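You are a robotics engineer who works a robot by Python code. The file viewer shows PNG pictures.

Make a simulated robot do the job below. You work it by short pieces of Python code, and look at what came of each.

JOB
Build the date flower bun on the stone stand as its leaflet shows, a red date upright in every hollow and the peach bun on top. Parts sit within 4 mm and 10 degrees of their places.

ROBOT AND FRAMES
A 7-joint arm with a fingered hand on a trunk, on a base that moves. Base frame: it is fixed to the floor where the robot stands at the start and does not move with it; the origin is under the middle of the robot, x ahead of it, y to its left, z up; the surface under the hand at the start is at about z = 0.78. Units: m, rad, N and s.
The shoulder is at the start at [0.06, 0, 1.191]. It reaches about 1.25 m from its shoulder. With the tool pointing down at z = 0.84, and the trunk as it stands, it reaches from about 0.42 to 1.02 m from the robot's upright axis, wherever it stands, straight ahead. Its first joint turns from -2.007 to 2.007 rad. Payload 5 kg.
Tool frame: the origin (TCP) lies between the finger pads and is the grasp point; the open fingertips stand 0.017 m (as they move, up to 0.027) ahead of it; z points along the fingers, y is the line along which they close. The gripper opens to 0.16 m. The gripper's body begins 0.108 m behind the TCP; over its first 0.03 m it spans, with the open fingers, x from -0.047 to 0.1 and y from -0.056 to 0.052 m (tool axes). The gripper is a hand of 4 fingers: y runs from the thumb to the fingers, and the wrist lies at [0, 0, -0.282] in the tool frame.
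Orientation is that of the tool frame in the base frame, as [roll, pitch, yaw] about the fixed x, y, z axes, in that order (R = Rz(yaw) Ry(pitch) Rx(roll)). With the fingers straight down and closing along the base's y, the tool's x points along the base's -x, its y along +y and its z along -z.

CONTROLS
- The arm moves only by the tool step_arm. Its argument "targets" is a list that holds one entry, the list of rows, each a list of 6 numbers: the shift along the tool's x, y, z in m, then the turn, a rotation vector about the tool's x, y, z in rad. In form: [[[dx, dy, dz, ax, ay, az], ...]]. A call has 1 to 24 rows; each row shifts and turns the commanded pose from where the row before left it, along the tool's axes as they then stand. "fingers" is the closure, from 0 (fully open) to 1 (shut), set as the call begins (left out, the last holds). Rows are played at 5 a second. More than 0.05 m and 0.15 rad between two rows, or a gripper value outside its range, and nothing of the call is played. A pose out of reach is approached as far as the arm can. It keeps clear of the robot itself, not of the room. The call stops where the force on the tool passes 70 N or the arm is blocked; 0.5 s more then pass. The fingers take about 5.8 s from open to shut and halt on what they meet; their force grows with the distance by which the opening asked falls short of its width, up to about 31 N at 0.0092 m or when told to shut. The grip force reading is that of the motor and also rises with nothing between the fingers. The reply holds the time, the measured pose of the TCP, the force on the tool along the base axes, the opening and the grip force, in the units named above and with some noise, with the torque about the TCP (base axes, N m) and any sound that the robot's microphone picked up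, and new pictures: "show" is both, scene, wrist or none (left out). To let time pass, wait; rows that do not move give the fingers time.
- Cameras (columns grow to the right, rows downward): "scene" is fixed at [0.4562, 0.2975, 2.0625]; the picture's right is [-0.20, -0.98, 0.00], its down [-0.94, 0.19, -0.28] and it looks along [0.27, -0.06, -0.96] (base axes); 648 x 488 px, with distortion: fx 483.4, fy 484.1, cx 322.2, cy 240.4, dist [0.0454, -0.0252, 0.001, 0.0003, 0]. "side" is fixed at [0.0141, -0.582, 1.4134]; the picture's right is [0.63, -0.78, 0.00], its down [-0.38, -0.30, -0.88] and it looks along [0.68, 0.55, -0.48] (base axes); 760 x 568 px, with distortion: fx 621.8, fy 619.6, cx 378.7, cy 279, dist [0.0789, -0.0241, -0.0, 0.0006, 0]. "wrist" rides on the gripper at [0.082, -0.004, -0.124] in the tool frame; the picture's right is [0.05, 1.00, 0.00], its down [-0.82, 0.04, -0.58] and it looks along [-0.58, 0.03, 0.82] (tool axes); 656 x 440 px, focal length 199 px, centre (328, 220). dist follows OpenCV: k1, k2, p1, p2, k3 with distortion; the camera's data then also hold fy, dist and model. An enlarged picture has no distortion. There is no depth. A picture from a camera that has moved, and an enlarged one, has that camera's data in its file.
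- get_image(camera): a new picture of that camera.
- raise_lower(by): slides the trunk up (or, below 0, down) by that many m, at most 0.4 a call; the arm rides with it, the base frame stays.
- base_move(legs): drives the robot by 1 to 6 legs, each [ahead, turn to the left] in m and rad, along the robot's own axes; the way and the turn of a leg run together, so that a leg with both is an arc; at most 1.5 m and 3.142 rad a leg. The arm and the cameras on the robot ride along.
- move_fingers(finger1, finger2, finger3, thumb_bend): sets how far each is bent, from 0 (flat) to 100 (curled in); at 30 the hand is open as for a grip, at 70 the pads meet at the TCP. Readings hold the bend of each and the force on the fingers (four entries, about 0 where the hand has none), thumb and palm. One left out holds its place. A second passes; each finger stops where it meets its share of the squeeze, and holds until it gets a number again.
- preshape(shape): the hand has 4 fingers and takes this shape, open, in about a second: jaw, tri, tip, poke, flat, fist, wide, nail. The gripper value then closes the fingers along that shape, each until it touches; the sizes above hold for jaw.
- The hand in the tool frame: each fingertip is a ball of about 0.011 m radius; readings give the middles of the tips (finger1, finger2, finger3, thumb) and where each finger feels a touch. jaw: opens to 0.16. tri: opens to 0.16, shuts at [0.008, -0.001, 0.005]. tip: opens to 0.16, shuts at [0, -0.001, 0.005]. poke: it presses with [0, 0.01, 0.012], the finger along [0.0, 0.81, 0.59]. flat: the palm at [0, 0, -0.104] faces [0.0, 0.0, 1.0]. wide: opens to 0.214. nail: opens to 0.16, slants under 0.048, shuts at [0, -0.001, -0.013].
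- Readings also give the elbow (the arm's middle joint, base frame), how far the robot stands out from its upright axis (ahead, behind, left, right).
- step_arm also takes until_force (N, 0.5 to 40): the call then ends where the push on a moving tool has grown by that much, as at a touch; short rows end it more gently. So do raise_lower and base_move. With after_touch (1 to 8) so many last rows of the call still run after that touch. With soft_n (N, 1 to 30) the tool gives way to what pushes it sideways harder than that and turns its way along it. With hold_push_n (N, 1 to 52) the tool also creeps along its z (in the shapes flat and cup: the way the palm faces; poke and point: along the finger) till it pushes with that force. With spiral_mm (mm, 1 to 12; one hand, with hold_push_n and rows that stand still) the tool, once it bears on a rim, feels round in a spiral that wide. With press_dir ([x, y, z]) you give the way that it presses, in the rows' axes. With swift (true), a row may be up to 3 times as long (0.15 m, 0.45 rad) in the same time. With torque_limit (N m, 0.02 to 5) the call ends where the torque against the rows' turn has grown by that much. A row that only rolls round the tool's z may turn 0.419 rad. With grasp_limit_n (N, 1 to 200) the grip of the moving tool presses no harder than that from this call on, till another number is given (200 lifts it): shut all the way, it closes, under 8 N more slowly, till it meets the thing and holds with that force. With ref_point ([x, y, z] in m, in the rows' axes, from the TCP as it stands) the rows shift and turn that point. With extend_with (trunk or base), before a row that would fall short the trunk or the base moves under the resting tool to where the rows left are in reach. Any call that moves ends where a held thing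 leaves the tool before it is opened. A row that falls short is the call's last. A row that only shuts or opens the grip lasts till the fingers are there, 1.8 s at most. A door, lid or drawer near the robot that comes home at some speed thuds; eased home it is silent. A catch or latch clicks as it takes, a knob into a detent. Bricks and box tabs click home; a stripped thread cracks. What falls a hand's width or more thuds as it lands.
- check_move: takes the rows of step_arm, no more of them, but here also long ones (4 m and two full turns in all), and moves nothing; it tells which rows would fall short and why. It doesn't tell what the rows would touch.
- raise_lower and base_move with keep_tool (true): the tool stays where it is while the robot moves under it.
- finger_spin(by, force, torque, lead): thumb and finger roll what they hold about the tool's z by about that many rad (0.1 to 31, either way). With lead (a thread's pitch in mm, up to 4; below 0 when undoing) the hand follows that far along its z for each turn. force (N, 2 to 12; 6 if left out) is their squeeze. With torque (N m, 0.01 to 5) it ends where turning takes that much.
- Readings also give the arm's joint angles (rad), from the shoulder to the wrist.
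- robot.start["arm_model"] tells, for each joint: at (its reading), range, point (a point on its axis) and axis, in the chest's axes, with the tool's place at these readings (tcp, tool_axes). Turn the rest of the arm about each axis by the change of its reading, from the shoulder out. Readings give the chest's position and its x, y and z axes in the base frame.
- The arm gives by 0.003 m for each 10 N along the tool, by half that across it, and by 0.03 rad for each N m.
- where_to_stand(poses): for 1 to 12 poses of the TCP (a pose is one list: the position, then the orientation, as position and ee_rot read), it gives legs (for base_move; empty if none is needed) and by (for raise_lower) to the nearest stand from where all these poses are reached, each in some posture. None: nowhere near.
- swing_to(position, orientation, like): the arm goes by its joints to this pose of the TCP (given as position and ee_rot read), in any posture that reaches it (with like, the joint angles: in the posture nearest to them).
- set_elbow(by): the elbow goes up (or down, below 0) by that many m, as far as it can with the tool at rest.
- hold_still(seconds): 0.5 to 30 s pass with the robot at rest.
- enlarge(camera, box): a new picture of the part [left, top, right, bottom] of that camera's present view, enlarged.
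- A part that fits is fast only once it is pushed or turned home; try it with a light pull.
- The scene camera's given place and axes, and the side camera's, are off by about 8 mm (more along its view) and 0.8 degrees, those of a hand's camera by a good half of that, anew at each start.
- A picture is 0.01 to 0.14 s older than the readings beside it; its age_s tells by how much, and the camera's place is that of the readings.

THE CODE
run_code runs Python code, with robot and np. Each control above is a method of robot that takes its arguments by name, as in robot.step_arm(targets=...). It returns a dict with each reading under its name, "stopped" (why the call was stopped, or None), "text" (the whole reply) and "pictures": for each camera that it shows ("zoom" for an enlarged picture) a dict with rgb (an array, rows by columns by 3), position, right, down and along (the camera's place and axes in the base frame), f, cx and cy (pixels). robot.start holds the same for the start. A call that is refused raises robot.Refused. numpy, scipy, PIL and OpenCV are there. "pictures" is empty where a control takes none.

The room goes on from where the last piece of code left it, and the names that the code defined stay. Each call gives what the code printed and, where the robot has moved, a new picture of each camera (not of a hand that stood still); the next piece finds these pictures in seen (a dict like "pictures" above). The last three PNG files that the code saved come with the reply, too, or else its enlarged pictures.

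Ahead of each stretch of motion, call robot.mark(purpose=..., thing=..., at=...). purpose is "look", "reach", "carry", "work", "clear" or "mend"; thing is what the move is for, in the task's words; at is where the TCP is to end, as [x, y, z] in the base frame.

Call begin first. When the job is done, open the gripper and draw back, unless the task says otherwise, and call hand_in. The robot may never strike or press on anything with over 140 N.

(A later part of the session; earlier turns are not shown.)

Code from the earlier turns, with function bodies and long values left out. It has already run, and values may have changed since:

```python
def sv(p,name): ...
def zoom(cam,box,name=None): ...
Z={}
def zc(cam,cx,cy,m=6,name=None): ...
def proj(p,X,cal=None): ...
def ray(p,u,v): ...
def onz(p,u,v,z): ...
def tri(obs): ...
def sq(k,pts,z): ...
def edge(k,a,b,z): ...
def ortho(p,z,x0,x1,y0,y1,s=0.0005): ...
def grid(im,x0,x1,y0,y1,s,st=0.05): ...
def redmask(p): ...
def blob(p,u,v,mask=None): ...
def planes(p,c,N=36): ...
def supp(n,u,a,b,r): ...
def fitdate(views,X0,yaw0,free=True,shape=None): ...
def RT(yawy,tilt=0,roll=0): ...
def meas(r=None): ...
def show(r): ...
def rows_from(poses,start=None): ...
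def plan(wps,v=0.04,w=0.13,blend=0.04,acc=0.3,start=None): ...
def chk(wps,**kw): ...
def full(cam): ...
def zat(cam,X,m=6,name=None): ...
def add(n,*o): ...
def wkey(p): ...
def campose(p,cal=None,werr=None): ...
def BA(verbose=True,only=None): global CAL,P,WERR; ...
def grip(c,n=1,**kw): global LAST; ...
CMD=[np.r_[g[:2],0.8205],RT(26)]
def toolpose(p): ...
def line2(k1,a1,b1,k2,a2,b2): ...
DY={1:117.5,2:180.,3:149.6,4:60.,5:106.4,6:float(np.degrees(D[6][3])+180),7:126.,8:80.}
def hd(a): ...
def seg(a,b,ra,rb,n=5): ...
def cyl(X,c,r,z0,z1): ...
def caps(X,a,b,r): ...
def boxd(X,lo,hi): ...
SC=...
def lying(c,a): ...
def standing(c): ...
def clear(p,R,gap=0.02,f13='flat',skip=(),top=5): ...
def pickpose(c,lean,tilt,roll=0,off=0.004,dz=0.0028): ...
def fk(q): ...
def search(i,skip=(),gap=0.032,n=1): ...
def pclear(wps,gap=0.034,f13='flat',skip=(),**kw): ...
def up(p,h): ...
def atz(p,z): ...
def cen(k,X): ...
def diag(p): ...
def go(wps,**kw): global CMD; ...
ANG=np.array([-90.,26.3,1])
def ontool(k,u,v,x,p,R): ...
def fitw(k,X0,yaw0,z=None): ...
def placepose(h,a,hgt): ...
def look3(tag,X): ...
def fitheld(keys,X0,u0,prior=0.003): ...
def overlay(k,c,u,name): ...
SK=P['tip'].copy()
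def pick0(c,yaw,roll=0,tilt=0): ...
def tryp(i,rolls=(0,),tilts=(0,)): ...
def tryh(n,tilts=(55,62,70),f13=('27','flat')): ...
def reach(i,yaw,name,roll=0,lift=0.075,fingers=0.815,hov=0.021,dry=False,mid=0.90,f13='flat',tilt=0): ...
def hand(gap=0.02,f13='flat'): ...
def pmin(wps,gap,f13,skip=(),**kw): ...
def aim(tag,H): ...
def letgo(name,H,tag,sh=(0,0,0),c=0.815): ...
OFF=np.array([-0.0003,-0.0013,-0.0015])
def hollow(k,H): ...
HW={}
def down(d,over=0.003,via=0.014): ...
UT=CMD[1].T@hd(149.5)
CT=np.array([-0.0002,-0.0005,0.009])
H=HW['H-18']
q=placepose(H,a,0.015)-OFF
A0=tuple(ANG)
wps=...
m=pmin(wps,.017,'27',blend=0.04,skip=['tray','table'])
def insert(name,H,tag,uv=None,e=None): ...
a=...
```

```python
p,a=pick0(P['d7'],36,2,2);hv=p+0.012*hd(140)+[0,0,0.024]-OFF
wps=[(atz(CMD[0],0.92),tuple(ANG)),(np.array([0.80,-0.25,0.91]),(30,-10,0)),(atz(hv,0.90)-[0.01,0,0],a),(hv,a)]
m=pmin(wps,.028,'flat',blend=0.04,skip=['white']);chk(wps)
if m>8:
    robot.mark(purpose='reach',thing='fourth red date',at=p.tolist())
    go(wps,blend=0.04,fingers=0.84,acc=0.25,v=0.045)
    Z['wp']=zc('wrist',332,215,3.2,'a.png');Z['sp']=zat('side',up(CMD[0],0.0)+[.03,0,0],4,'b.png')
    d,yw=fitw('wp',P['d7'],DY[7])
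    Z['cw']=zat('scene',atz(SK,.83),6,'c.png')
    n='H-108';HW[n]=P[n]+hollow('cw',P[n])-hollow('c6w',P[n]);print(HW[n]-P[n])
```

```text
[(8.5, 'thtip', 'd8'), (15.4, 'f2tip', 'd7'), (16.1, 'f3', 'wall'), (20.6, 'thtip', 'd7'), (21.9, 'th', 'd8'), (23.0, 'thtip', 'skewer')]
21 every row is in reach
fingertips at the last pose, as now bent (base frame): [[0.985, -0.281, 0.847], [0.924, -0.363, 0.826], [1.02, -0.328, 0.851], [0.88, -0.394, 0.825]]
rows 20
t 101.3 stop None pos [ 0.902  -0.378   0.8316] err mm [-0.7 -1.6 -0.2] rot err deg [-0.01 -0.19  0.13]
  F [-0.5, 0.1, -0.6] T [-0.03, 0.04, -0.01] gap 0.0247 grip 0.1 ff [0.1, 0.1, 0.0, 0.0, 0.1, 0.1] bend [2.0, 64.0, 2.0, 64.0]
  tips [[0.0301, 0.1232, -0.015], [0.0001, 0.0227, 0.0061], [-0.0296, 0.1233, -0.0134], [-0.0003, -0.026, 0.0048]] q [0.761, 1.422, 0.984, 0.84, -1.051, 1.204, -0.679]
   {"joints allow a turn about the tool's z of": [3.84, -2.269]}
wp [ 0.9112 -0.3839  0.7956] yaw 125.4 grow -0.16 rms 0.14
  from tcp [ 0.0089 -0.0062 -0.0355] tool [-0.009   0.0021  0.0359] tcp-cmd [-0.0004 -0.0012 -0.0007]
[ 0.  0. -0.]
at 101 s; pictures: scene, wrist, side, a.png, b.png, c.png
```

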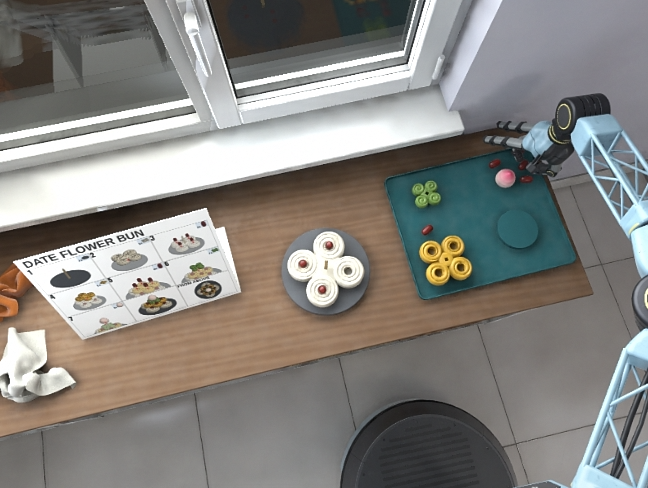

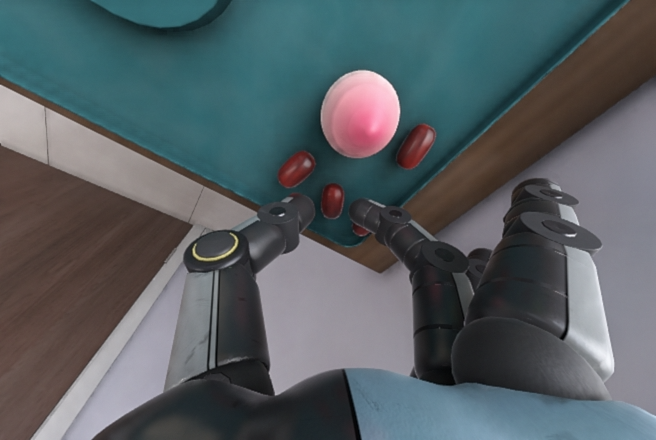

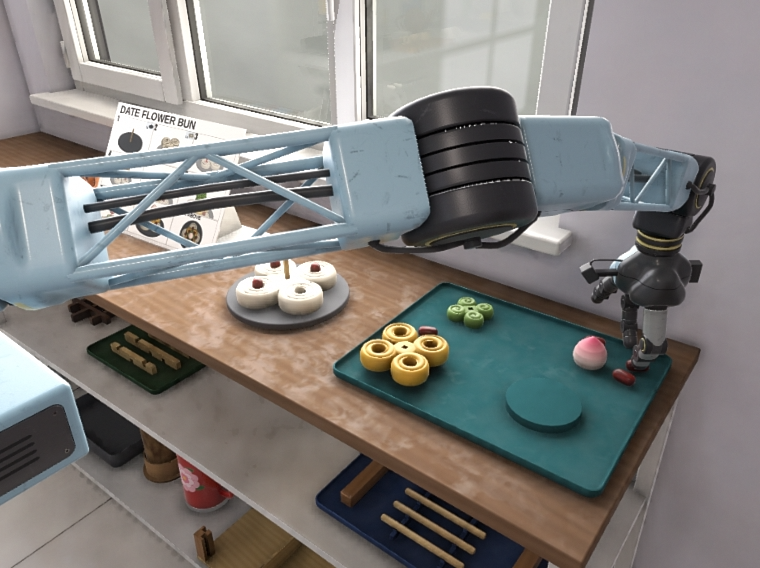

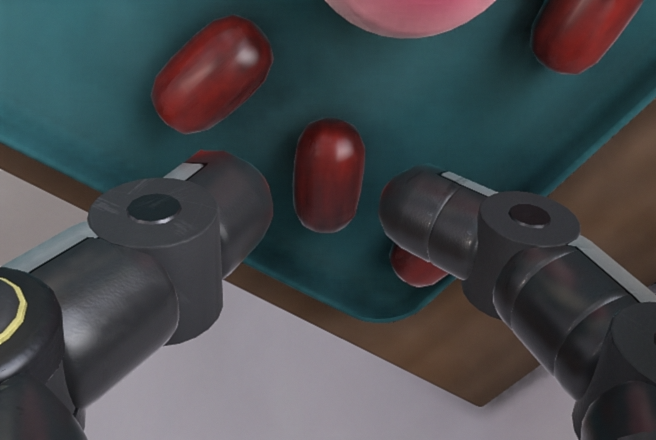

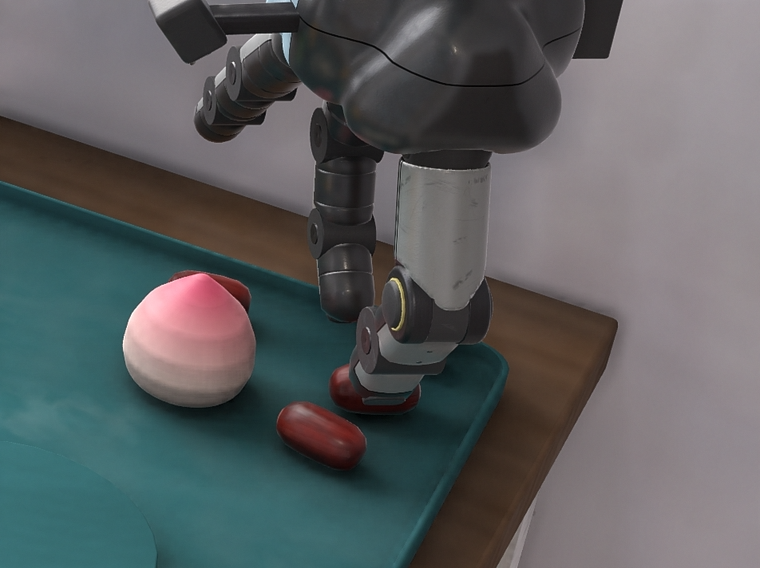

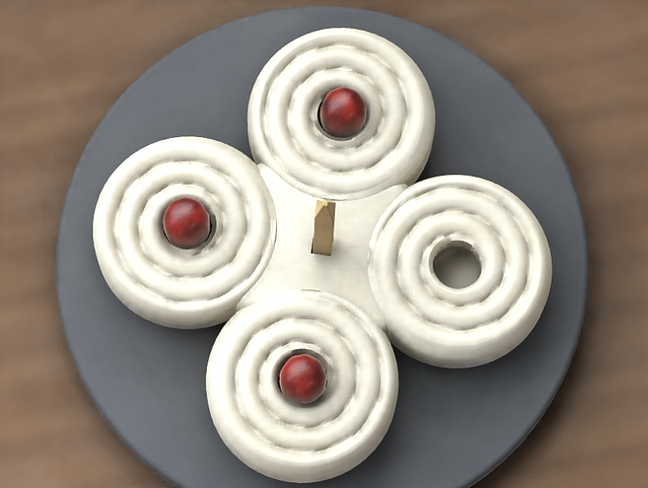

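```python
if down(d-0.0005*hd(36),via=0.018):
    r=grip(0.96,grasp_limit_n=5,hold_push_n=3)
Z['wg']=zc('wrist',332,210,6,'a.png');Z['sg']=zat('side',up(CMD[0],0.01)+[.03,0,0],4,'b.png')
```

```text
time_s: 103.5
position: [0.9118, -0.3832, 0.8058]
ee_rot: [3.104, 0.037, 2.2]
wrist_force: [-0.5, -0.4, 0.7]
wrist_torque: [-0.02, 0.02, 0.01]
finger_gap: 0.0249
grip_force: 0.0
shape: tip
bend: [2.0, 64.0, 2.0, 64.0]
finger forces: [0.0, 0.0, 0.0, 0.0, 0.5, 0.0]
fingertips: [[0.0301, 0.1232, -0.015], [0.0001, 0.0227, 0.0061], [-0.0296, 0.1233, -0.0134], [0.0004, -0.0247, 0.0049]]
touch: [-, -, -, [0.0082, -0.0295, 0.0189]]
joint angles: [0.724, 1.471, 0.969, 0.754, -1.044, 1.199, -0.717]
elbow: [0.4576, -0.3029, 1.2091]
joints allow a turn about the tool's z of: [3.84, -2.269]
trunk travel left (down, up): [-0.54, 0.45]
robot x, y, heading: [0.0004, -0.0018, -0.003]
stands out: [1.047, 0.31, 0.35, 0.442]
chest position: [-0.0004, -0.0012, 1.1844]
chest axes: [[1.0, 0.0, -0.0001], [0.0, 1.0, 0.0002], [0.0001, -0.0002, 1.0]]
stopped in row 8: the force on the tool changed by as much as was asked; the commanded pose now lies on the row's line, as far along as the tool got
left to go [ 0.   0.  -5.2]
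t 105.2 stop None pos [ 0.9129 -0.3828  0.805 ] err mm [ 2.  -1.  -2.3] rot err deg [-0.01 -0.19  0.01]
  F [-1.7, 0.7, 5.6] T [-0.03, 0.08, -0.01] gap 0.0152 grip 5.3 ff [0.0, 4.5, 0.0, 0.0, 8.3, 0.0] bend [19.0, 67.0, 13.0, 66.0]
  tips [[0.03, 0.1047, -0.0003], [-0.0002, 0.0183, 0.0069], [-0.0298, 0.1107, -0.0035], [0.0004, -0.0195, 0.004]] q [0.723, 1.471, 0.967, 0.752, -1.044, 1.199, -0.717]
   {'touch': [None, [0.0, 0.0104, 0.0074], None, [0.0038, -0.0163, 0.0138]], "joints allow a turn about the tool's z of": [3.84, -2.269]}
at 105 s; pictures: scene, wrist, side, a.png, b.png
```

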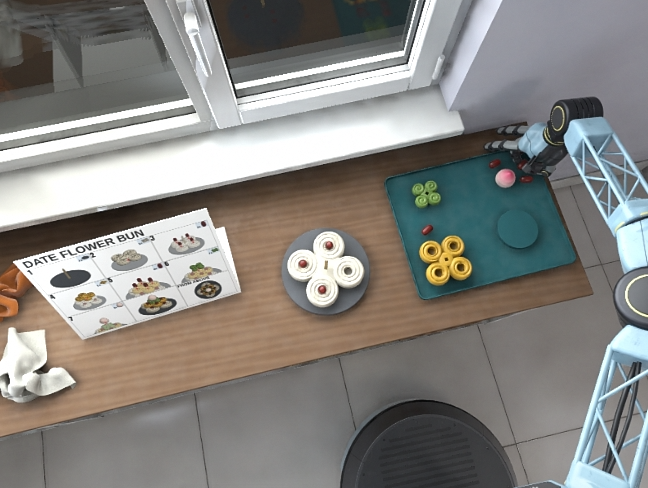

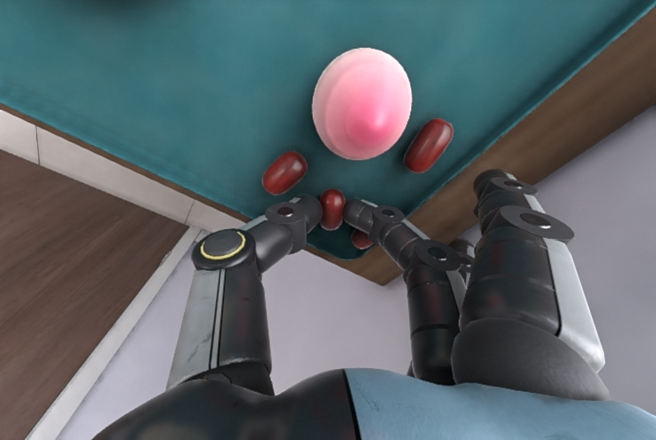

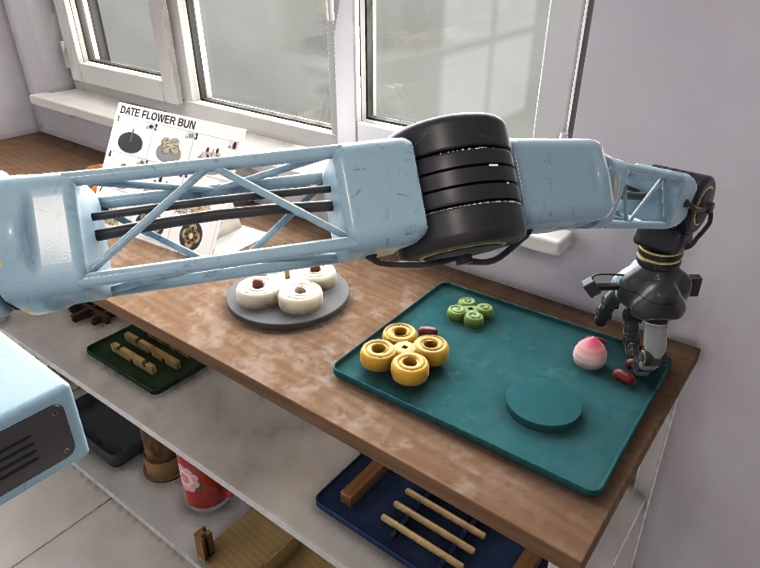

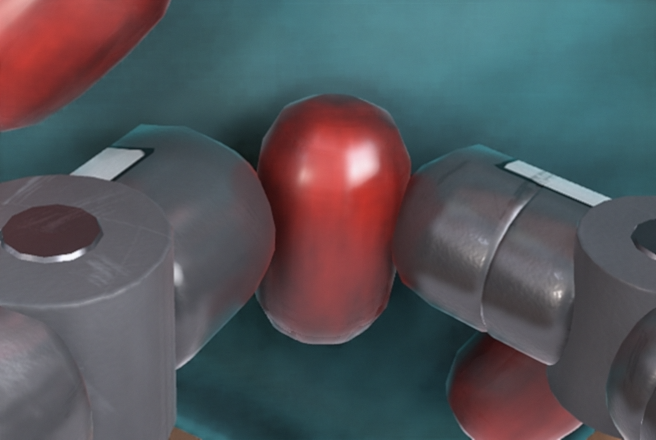

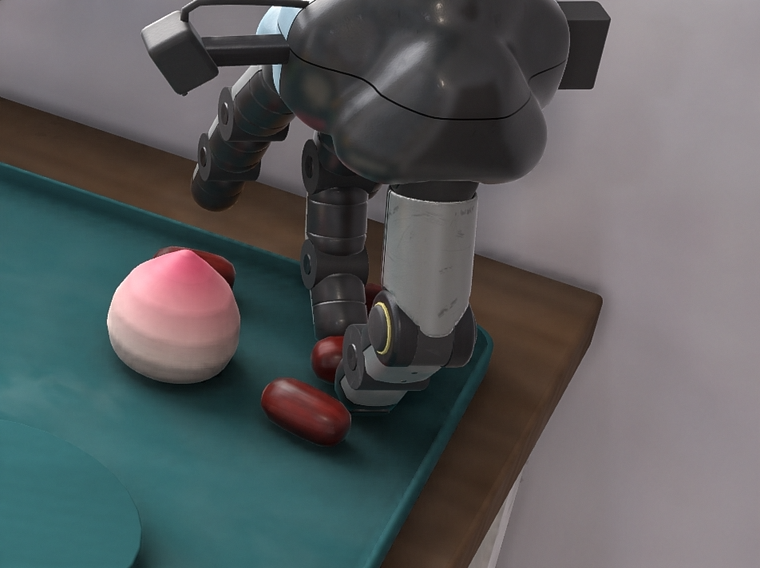

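```python
SC.pop('d7');UT=CMD[1].T@hd(125.4);CT=np.array([-0.0005,0.0003,0.009])
H=HW['H-108'];a=(-42,-70,0);q=placepose(H,a,0.015)-OFF
print(clear(placepose(H,a,-0.005),RT(*a),0.03,'27',top=7))
A0=tuple(ANG)
wps=[(atz(CMD[0],0.905),A0),(np.array([0.76,-0.20,0.92]),(10,-22,0)),(up(q,0.055),a),(q,a)]
m=pmin(wps,.017,'27',blend=0.04,skip=['tray','table']);chk(wps)
if m>8:
    robot.mark(purpose='carry',thing='fourth red date',at=placepose(H,a,-0.004).tolist())
    go(wps,blend=0.04,v=0.04,w=0.125,acc=0.2)
    aim('22',H)
```

```text
[(1.0, 'f2tip', 'white'), (1.3, 'thtip', 'white'), (3.5, 'f2', 'white'), (4.6, 'th', 'white'), (14.6, 'f3', 'stand'), (21.7, 'f3', 'table'), (33.5, 'f2tip', 'stand')]
[(22.5, 'f2tip', 'white'), (22.8, 'thtip', 'white'), (25.0, 'f2', 'white'), (26.1, 'th', 'white'), (26.5, 'f3', 'wall'), (28.4, 'thtip', 'd8')]
21 every row is in reach
fingertips at the last pose, as now bent (base frame): [[0.781, 0.106, 0.888], [0.713, 0.161, 0.858], [0.769, 0.084, 0.833], [0.683, 0.185, 0.858]]
rows 23
t 110.3 stop None pos [0.6947 0.1685 0.8608] err mm [-0.7 -0.9 -3.3] rot err deg [0.17 0.08 0.13]
  F [0.2, -0.5, 0.0] T [0.03, -0.02, -0.01] gap 0.0152 grip 5.4 ff [0.1, 4.3, 0.1, 0.0, 4.1, 0.1] bend [23.0, 66.0, 22.0, 66.0]
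  tips [[0.0296, 0.0999, 0.002], [-0.0002, 0.0183, 0.0069], [-0.0296, 0.0997, 0.0019], [-0.0002, -0.019, 0.0038]] q [1.007, 1.538, 1.004, 2.204, -0.548, -0.408, 0.389]
   {'touch': [None, [0.0, 0.0101, 0.0086], None, [0.0004, -0.0097, 0.0077]], "joints allow a turn about the tool's z of": [1.92, -5.585]}
tcp-cmd [-0.0029  0.001  -0.0048]
date box [268.5  53.5] [402.5 253.5] expected centre [330.7822 155.8844] hollow expected [339.6967 263.3849]
low end - hollow (by readings) [-0.0026  0.0024  0.0214]
w [330.7822 155.8844]
s [361.8526 256.2174]
c [315.6925 246.1552]
at 110 s; pictures: scene, wrist, side, a.png, b.png, c.png
```

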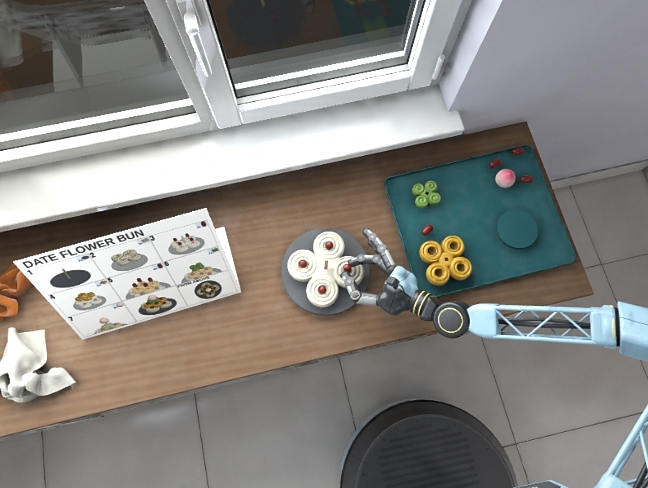

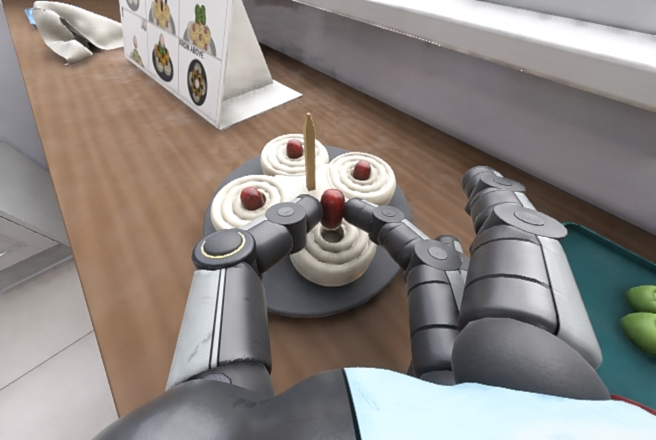

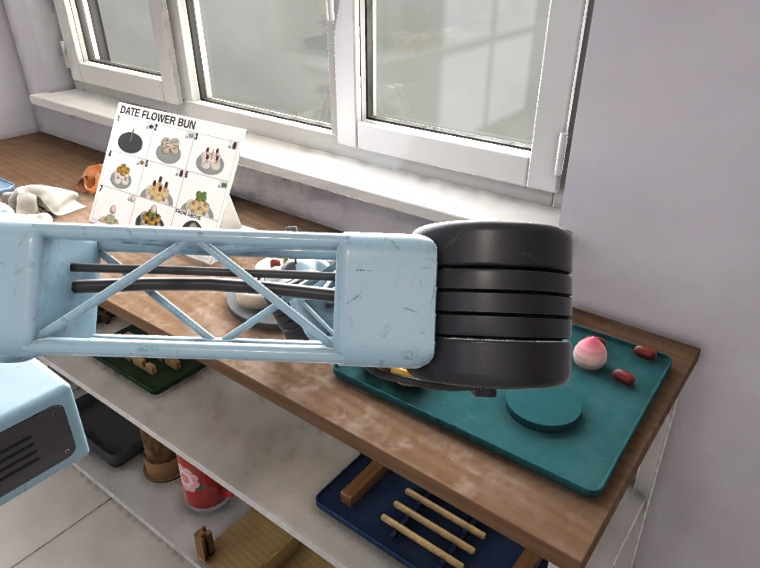

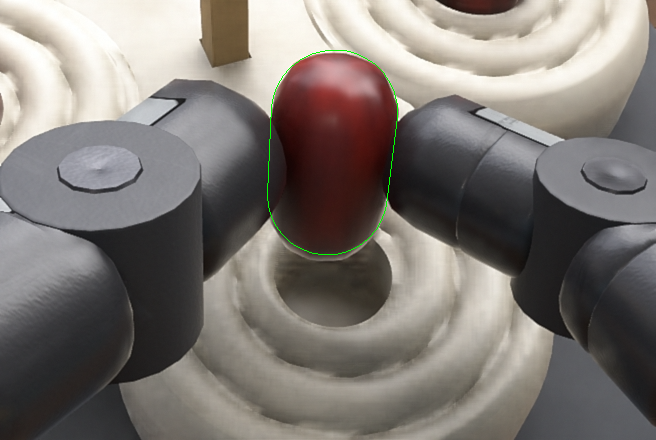

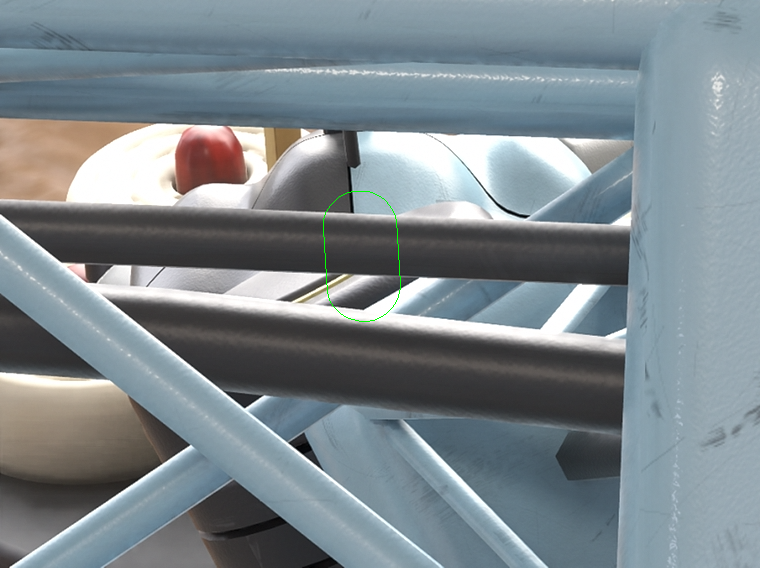

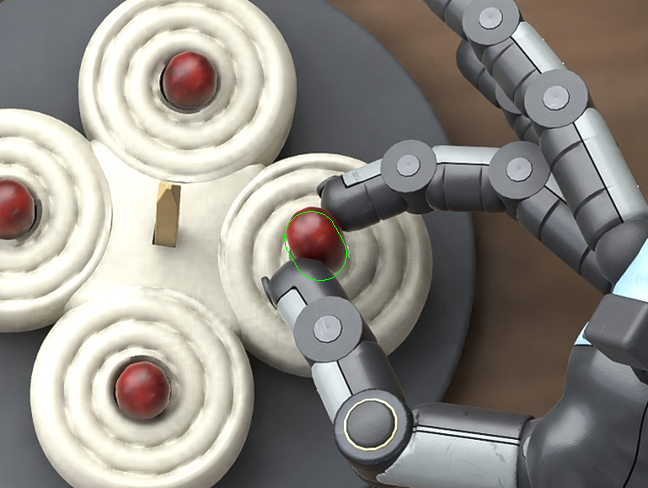

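```python
p,R=toolpose(Z['w22']);c=onz(Z['c22'],317,242,(p+R@CT)[2]+0.0012);e=c-0.0075*R@UT-H
if insert('fourth red date',H,'22',e=e): letgo('fourth red date',H,'23',c=0.82,sh=(0,0,0.001))
else: look3('23',up(H,0.01))
zoom('side',[350,310,460,395],'b.png');sv(Z['w14c'],'b.png')
```

```text
off [-0.0014  0.0017  0.0226]
time_s: 112.1
position: [0.6972, 0.166, 0.8415]
ee_rot: [-3.129, -1.223, 0.831]
wrist_force: [-0.9, 0.4, 1.8]
wrist_torque: [0.11, 0.01, 0.02]
finger_gap: 0.0153
grip_force: 5.4
shape: tip
bend: [23.0, 66.0, 22.0, 66.0]
finger forces: [0.0, 3.9, 0.0, 0.0, 6.0, 0.1]
fingertips: [[0.0296, 0.0999, 0.002], [-0.0002, 0.0183, 0.0069], [-0.0296, 0.0997, 0.0019], [0.0006, -0.0194, 0.0043]]
touch: [-, [0.0005, 0.0094, 0.0071], -, [-0.0014, -0.0128, 0.0097]]
joint angles: [1.012, 1.578, 0.991, 2.175, -0.578, -0.391, 0.384]
elbow: [0.3544, -0.4032, 1.1575]
joints allow a turn about the tool's z of: [1.92, -5.585]
trunk travel left (down, up): [-0.539, 0.451]
robot x, y, heading: [0.0004, -0.0018, -0.003]
stands out: [0.797, 0.31, 0.35, 0.494]
chest position: [-0.0012, -0.0001, 1.1838]
chest axes: [[1.0, 0.0, 0.0], [0.0, 1.0, 0.0001], [0.0, -0.0001, 1.0]]
stopped in row 5: the force on the tool changed by as much as was asked; the commanded pose now lies on the row's line, as far along as the tool got
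left -0.0014610907982905985
rows 5
t 113.6 stop None pos [0.697  0.165  0.8421] err mm [ 0.5 -2.4 -2.4] rot err deg [0.2  0.02 0.19]
  F [0.2, 0.4, 0.5] T [0.0, 0.0, -0.01] gap 0.0272 grip 0.1 ff [0.0, 0.0, 0.0, 0.0, 0.0, 0.0] bend [3.0, 63.0, 4.0, 63.0]
  tips [[0.03, 0.1227, -0.0122], [0.0001, 0.0248, 0.0066], [-0.0294, 0.1215, -0.0121], [-0.0002, -0.0268, 0.0038]] q [1.012, 1.574, 0.991, 2.176, -0.576, -0.393, 0.384]
   {'mean force': [-0.11, 0.13, 0.06], "joints allow a turn about the tool's z of": [1.92, -5.585]}
tcp-cmd [ 0.     -0.0022 -0.0023]
at 114 s; pictures: scene, wrist, side, a.png, c.png, b.png
```

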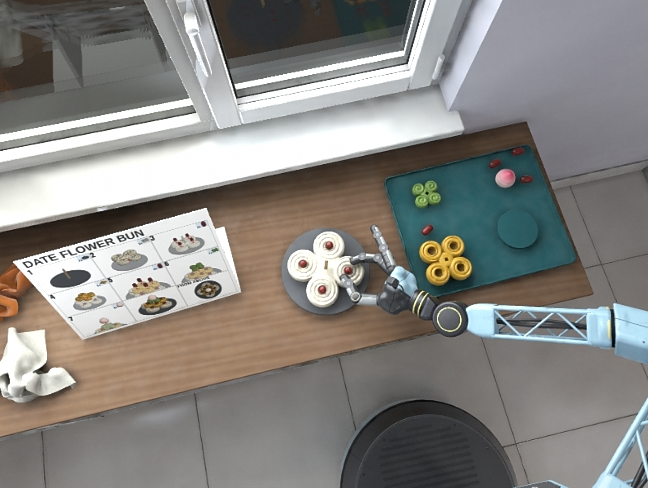

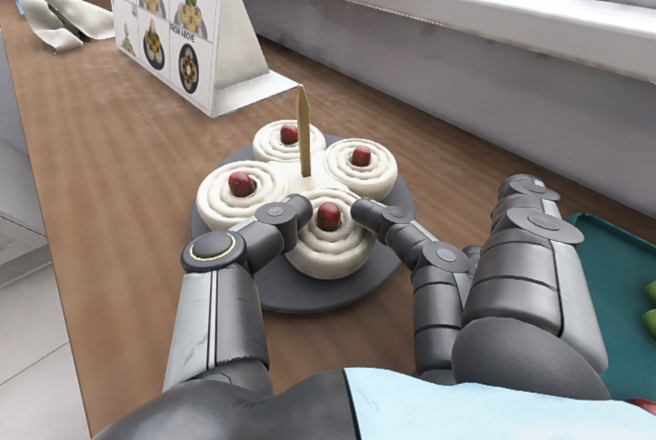

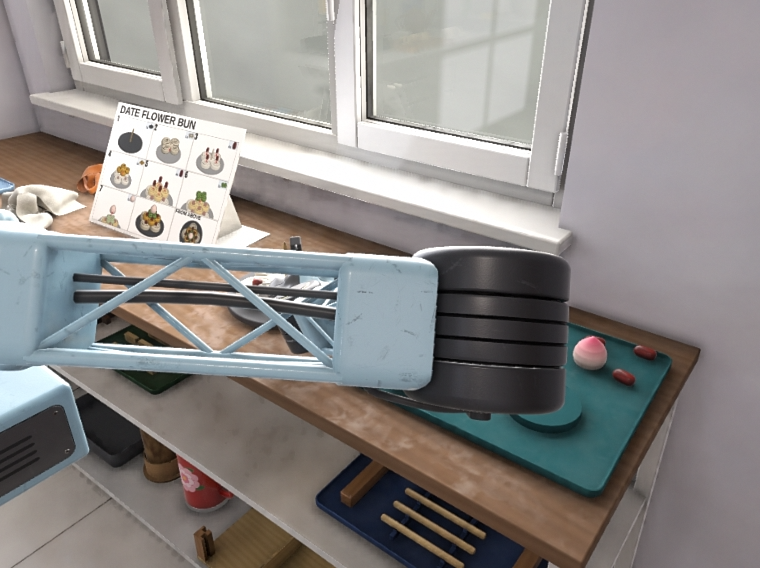

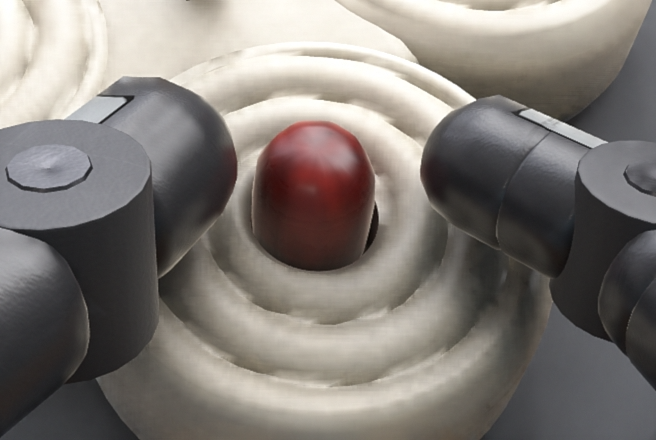

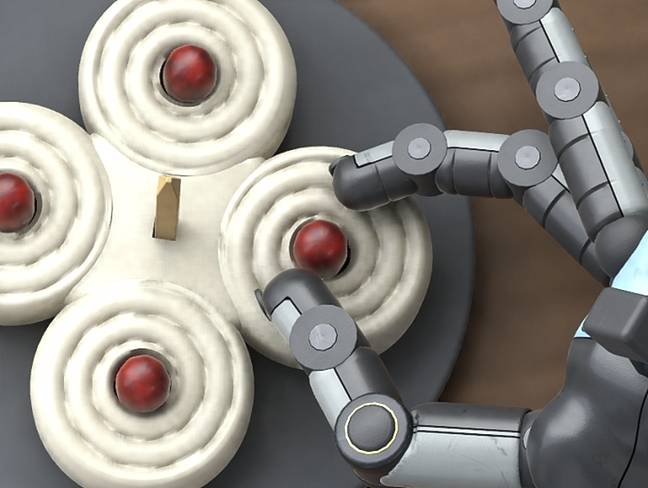

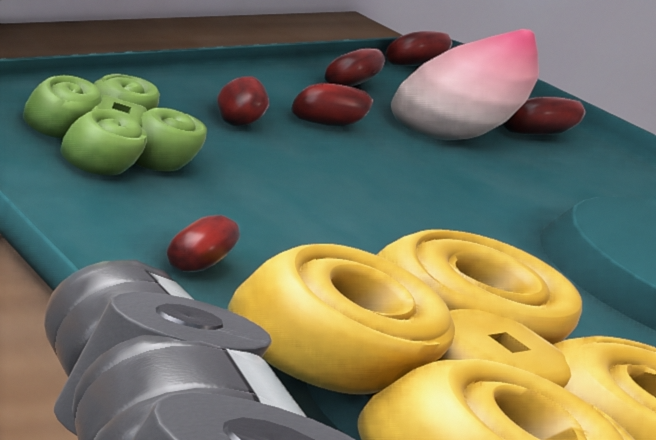

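```python
SC['u-108']=standing(up(P['H-108'],-0.003))
Y0=P['yh'].copy();a=(-42,0,0);g=atz(Y0,0.8185)+0.0005*RT(*a)[:,1]-OFF
wps=[(up(CMD[0],0.07),tuple(ANG)),(atz(g,0.91),a),(atz(g,0.853),a)]
pmin(wps,.06,'flat',blend=0.04,skip=['white']);chk(wps)
robot.mark(purpose='reach',thing='yellow middle tier',at=g.tolist())
go(wps,blend=0.04,fingers=0.0,acc=0.4,v=0.02,w=0.09)
Z['wy']=zc('wrist',332,195,1.9,'a.png');Z['sy']=zat('side',Y0,4,'b.png');Z['cw']=zat('scene',atz(SK,.83),6,'c.png')
print(proj(Z['wy'],Y0),toolpose(Z['wy'])[0]-CMD[0])
```

```text
[(6.0, 'f2tip', 'yellow'), (7.0, 'thtip', 'yellow'), (15.8, 'f2', 'yellow'), (20.8, 'th', 'yellow'), (40.9, 'thtip', 'skewer'), (43.4, 'f2tip', 'u-108')]
15 every row is in reach
fingertips at the last pose, as now bent (base frame): [[0.793, -0.149, 0.863], [0.701, -0.107, 0.844], [0.753, -0.194, 0.863], [0.662, -0.072, 0.847]]
rows 21
t 118.3 stop None pos [ 0.6836 -0.0869  0.8517] err mm [ 2.1  1.8 -1.3] rot err deg [ 0.15 -0.18 -0.1 ]
  F [-0.4, -0.7, -0.1] T [0.01, 0.01, 0.01] gap 0.1592 grip 0.1 ff [0.0, 0.0, 0.0, 0.1, 0.0, 0.1] bend [1.0, 30.0, 1.0, 31.0]
  tips [[0.0303, 0.1234, -0.0134], [0.0006, 0.0917, 0.0057], [-0.0297, 0.1244, -0.0149], [-0.0003, -0.0914, 0.0033]] q [0.286, 0.775, 0.185, 1.895, -0.271, 0.494, 0.822]
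   {"joints allow a turn about the tool's z of": [3.316, -4.538]}
[330.7305 231.1939] [-0.0003  0.0021 -0.0028]
at 118 s; pictures: scene, wrist, side, a.png, b.png, c.png
```

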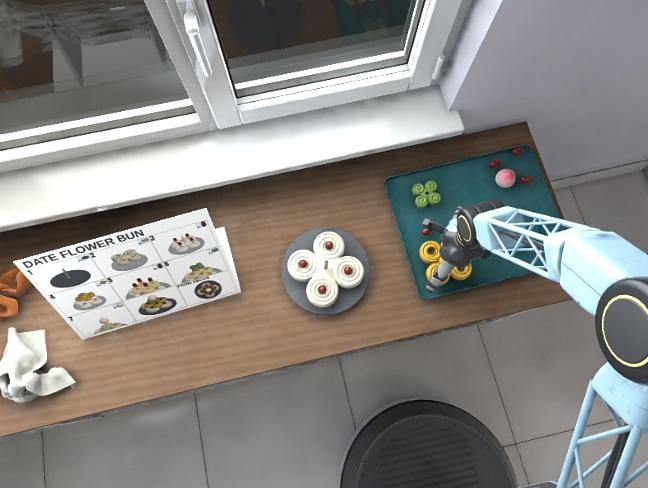

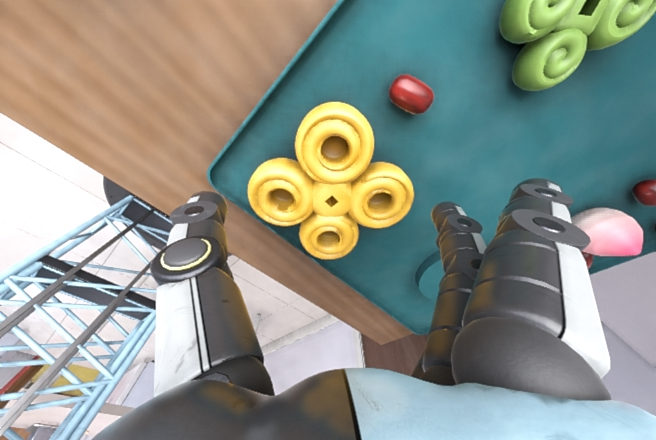

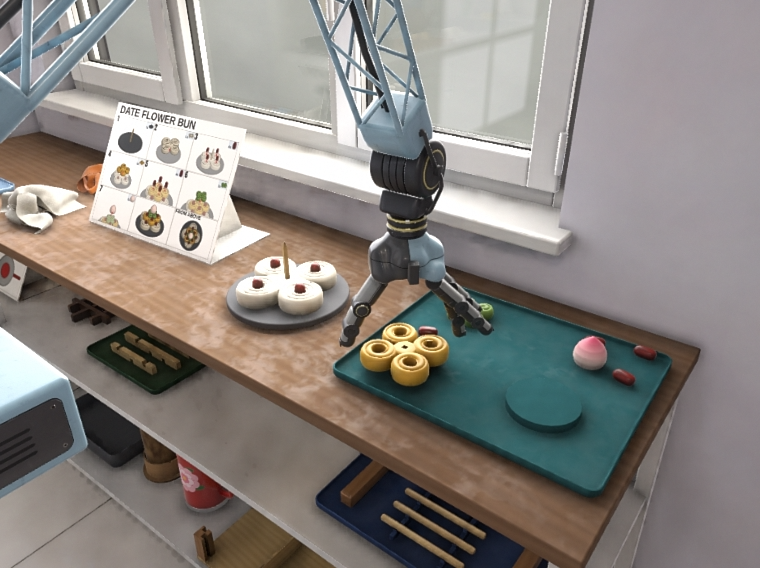

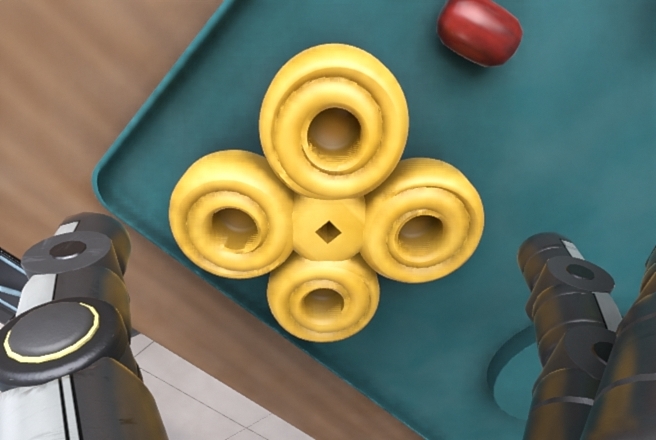

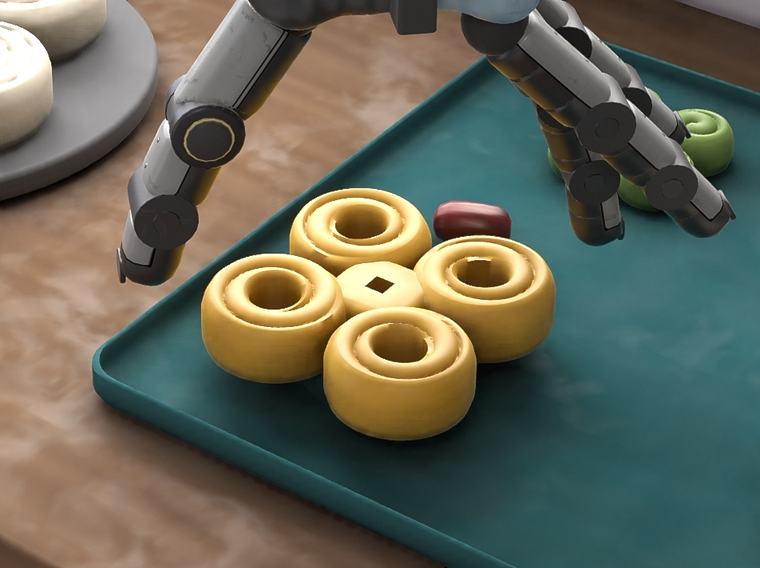

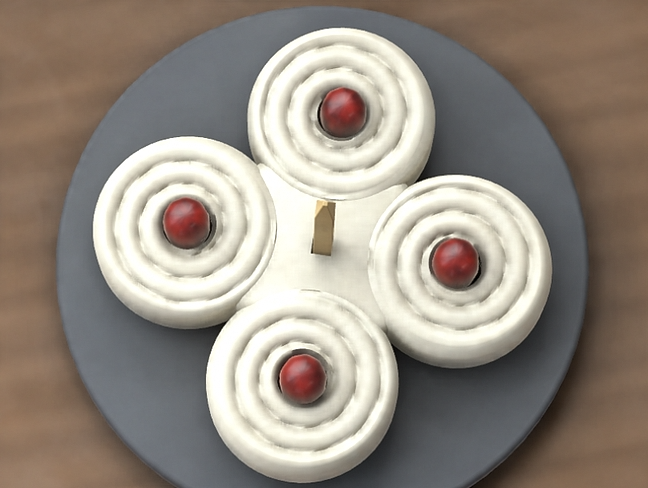

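```python
p,R=toolpose(Z['wy']);c=onz(Z['wy'],328.5,232,Y0[2]);print('centre in tool',R.T@(c-p))
l,r_=onz(Z['wy'],235,228,0.8255),onz(Z['wy'],421,233,0.8255);print('lobe line',np.degrees(np.arctan2(*(r_-l)[1::-1])),R.T@(l-p),R.T@(r_-p))
print('width',R.T@(onz(Z['wy'],169,215,0.813)-p),R.T@(onz(Z['wy'],484,218,0.813)-p))
UD=np.array([onz(Z['cw'],u,v,0.8335) for u,v in[(343,111),(186.5,222.5),(303,378.5),(455,262)]])
UC=UD.mean(0);print(UD,UC-SK,[(np.degrees(np.arctan2(*(x-UC)[1::-1]))+45)%90-45 for x in UD])
g=CMD[0]+(c-p)+0.0003*R[:,1];g[2]=0.8205
robot.mark(purpose='reach',thing='yellow middle tier',at=g.tolist())
r=go([(atz(g,0.84),a),(g,a)],v=0.008,blend=0.006,acc=0.6,until_force=4)
if not r['stopped']: grip(0.25,grasp_limit_n=11)
Z['wy2']=zc('wrist',332,205,1.7,'a.png');Z['sy2']=zat('side',Y0,4,'b.png')
```

```text
centre in tool [-0.0031  0.0007  0.0259]
lobe line -41.59384834916236 [-0.0021 -0.0416  0.0247] [-0.0013  0.043   0.0248]
width [-0.0034 -0.075   0.0371] [0.0012 0.0763 0.0373]
[[0.7758 0.2079 0.8335]
 [0.7394 0.2852 0.8335]
 [0.6618 0.2486 0.8335]
 [0.6993 0.1735 0.8335]] [-0.0003  0.0008 -0.0707] [np.float64(-20.232101273775978), np.float64(-19.81445282863244), np.float64(-19.061256587603793), np.float64(-19.64147219653215)]
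rows 5
t 120.0 stop None pos [ 0.6812 -0.0922  0.8189] err mm [ 0.9 -0.6 -1.6] rot err deg [ 0.1  -0.14 -0.1 ]
  F [1.3, 1.0, 0.5] T [0.02, 0.03, -0.01] gap 0.1592 grip 0.1 ff [0.1, 0.0, 0.0, 0.0, 0.0, 0.0] bend [1.0, 30.0, 1.0, 31.0]
  tips [[0.0303, 0.1234, -0.0134], [0.0006, 0.0917, 0.0057], [-0.0297, 0.1244, -0.0149], [-0.0003, -0.0914, 0.0033]] q [0.278, 0.827, 0.164, 1.887, -0.278, 0.447, 0.82]
   {"joints allow a turn about the tool's z of": [3.316, -4.538]}
t 121.3 stop None pos [ 0.6812 -0.0926  0.8194] err mm [ 0.9 -1.  -1.1] rot err deg [ 0.23 -0.09 -0.1 ]
  F [-0.3, -0.7, 0.4] T [0.05, 0.03, -0.01] gap 0.1429 grip 10.8 ff [0.0, 10.3, 0.0, 0.1, 9.7, 0.1] bend [12.0, 35.0, 11.0, 34.0]
  tips [[0.0302, 0.1121, -0.0039], [0.0002, 0.0794, 0.0064], [-0.0309, 0.1139, -0.0073], [0.0003, -0.0831, 0.005]] q [0.281, 0.827, 0.166, 1.887, -0.278, 0.45, 0.819]
   {'mean force': [-0.02, -0.28, 0.46], 'touch': [None, [0.0016, 0.073, 0.006], None, [0.0022, -0.0729, 0.0026]], "joints allow a turn about the tool's z of": [3.316, -4.538]}
at 121 s; pictures: scene, wrist, side, a.png, b.png
```

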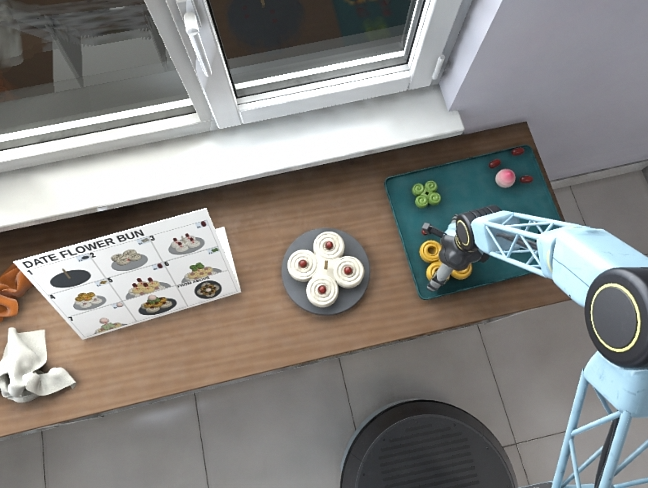

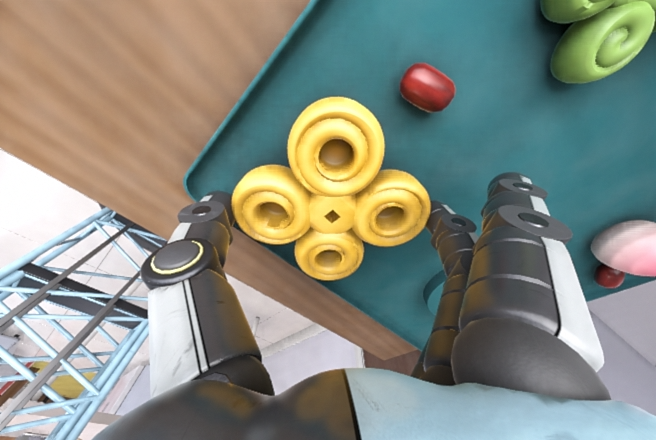

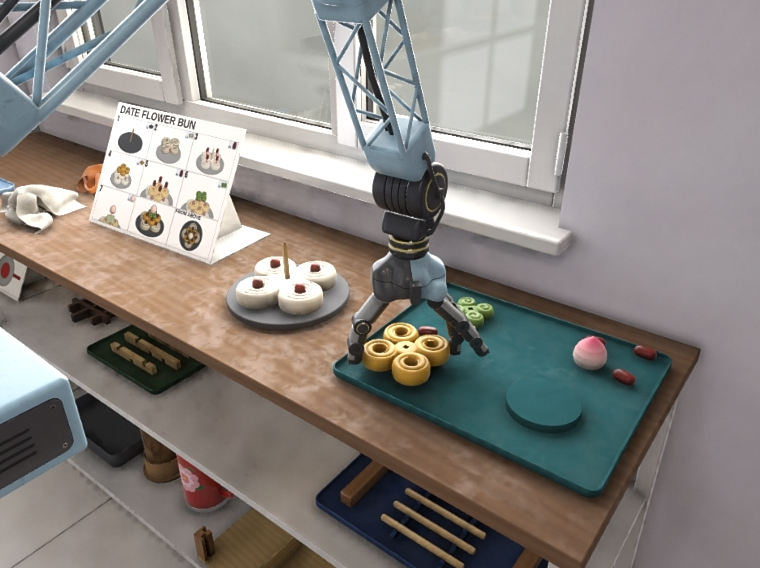

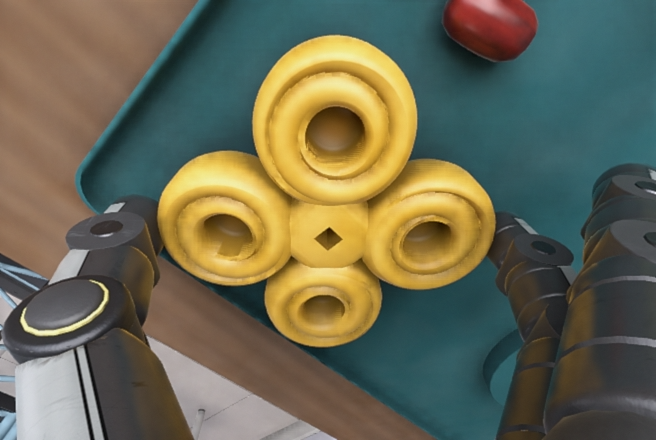

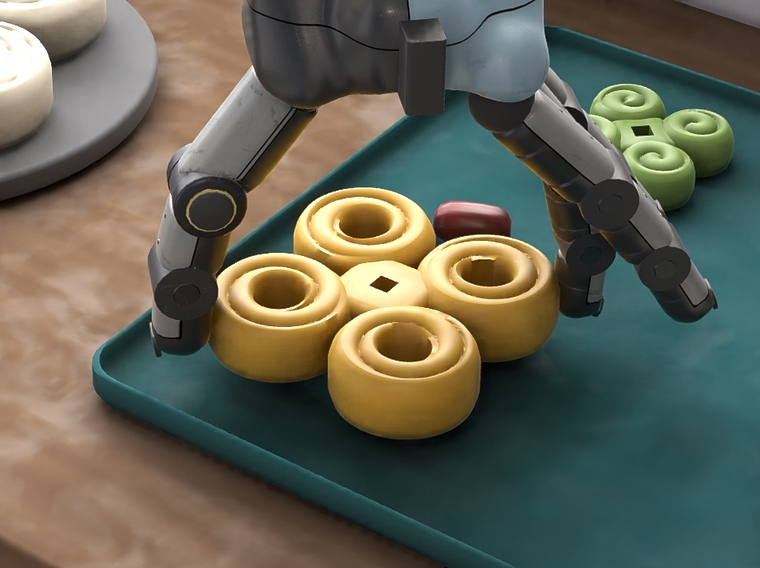

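```python
SC.pop('yellow');a=(-65,0,0);g=atz(SK,0.940)-[OFF[0],OFF[1],0]
robot.mark(purpose='carry',thing='yellow middle tier',at=atz(g,0.851).tolist())
wps=[(atz(CMD[0],0.92),tuple(ANG)),(np.array([0.705,0.10,0.965]),(-58,0,0)),(atz(g,0.965),a),(g,a)]
go(wps,blend=0.04,v=0.03,acc=0.18)
Z['wy3']=zc('wrist',332,205,1.7,'a.png');Z['sy3']=zat('side',up(CMD[0],-0.015),6,'b.png');Z['cy3']=zat('scene',CMD[0],6,'c.png')
print(proj(Z['sy3'],atz(SK,0.944)),toolpose(Z['wy3'])[0]-SK)
```

```text
rows 20
t 125.8 stop None pos [0.7203 0.2281 0.9378] err mm [ 0.6 -1.2 -2.2] rot err deg [ 0.1  -0.14 -0.02]
  F [-0.1, 0.2, -1.5] T [-0.02, -0.01, 0.03] gap 0.1425 grip 11.0 ff [0.0, 9.4, 0.0, 0.0, 9.7, 0.1] bend [18.0, 35.0, 27.0, 34.0]
  tips [[0.0299, 0.1038, 0.0019], [0.0002, 0.0794, 0.0064], [-0.0299, 0.0954, 0.0052], [0.0002, -0.084, 0.0042]] q [-0.23, 0.724, 0.14, 1.702, -0.136, 0.721, 1.573]
   {'touch': [None, [0.0015, 0.0717, 0.0075], None, [0.0025, -0.0739, 0.0025]], "joints allow a turn about the tool's z of": [2.269, -5.236]}
[373.9448 230.1143] [0.0011 0.0015 0.0341]
at 126 s; pictures: scene, wrist, side, a.png, b.png, c.png
```

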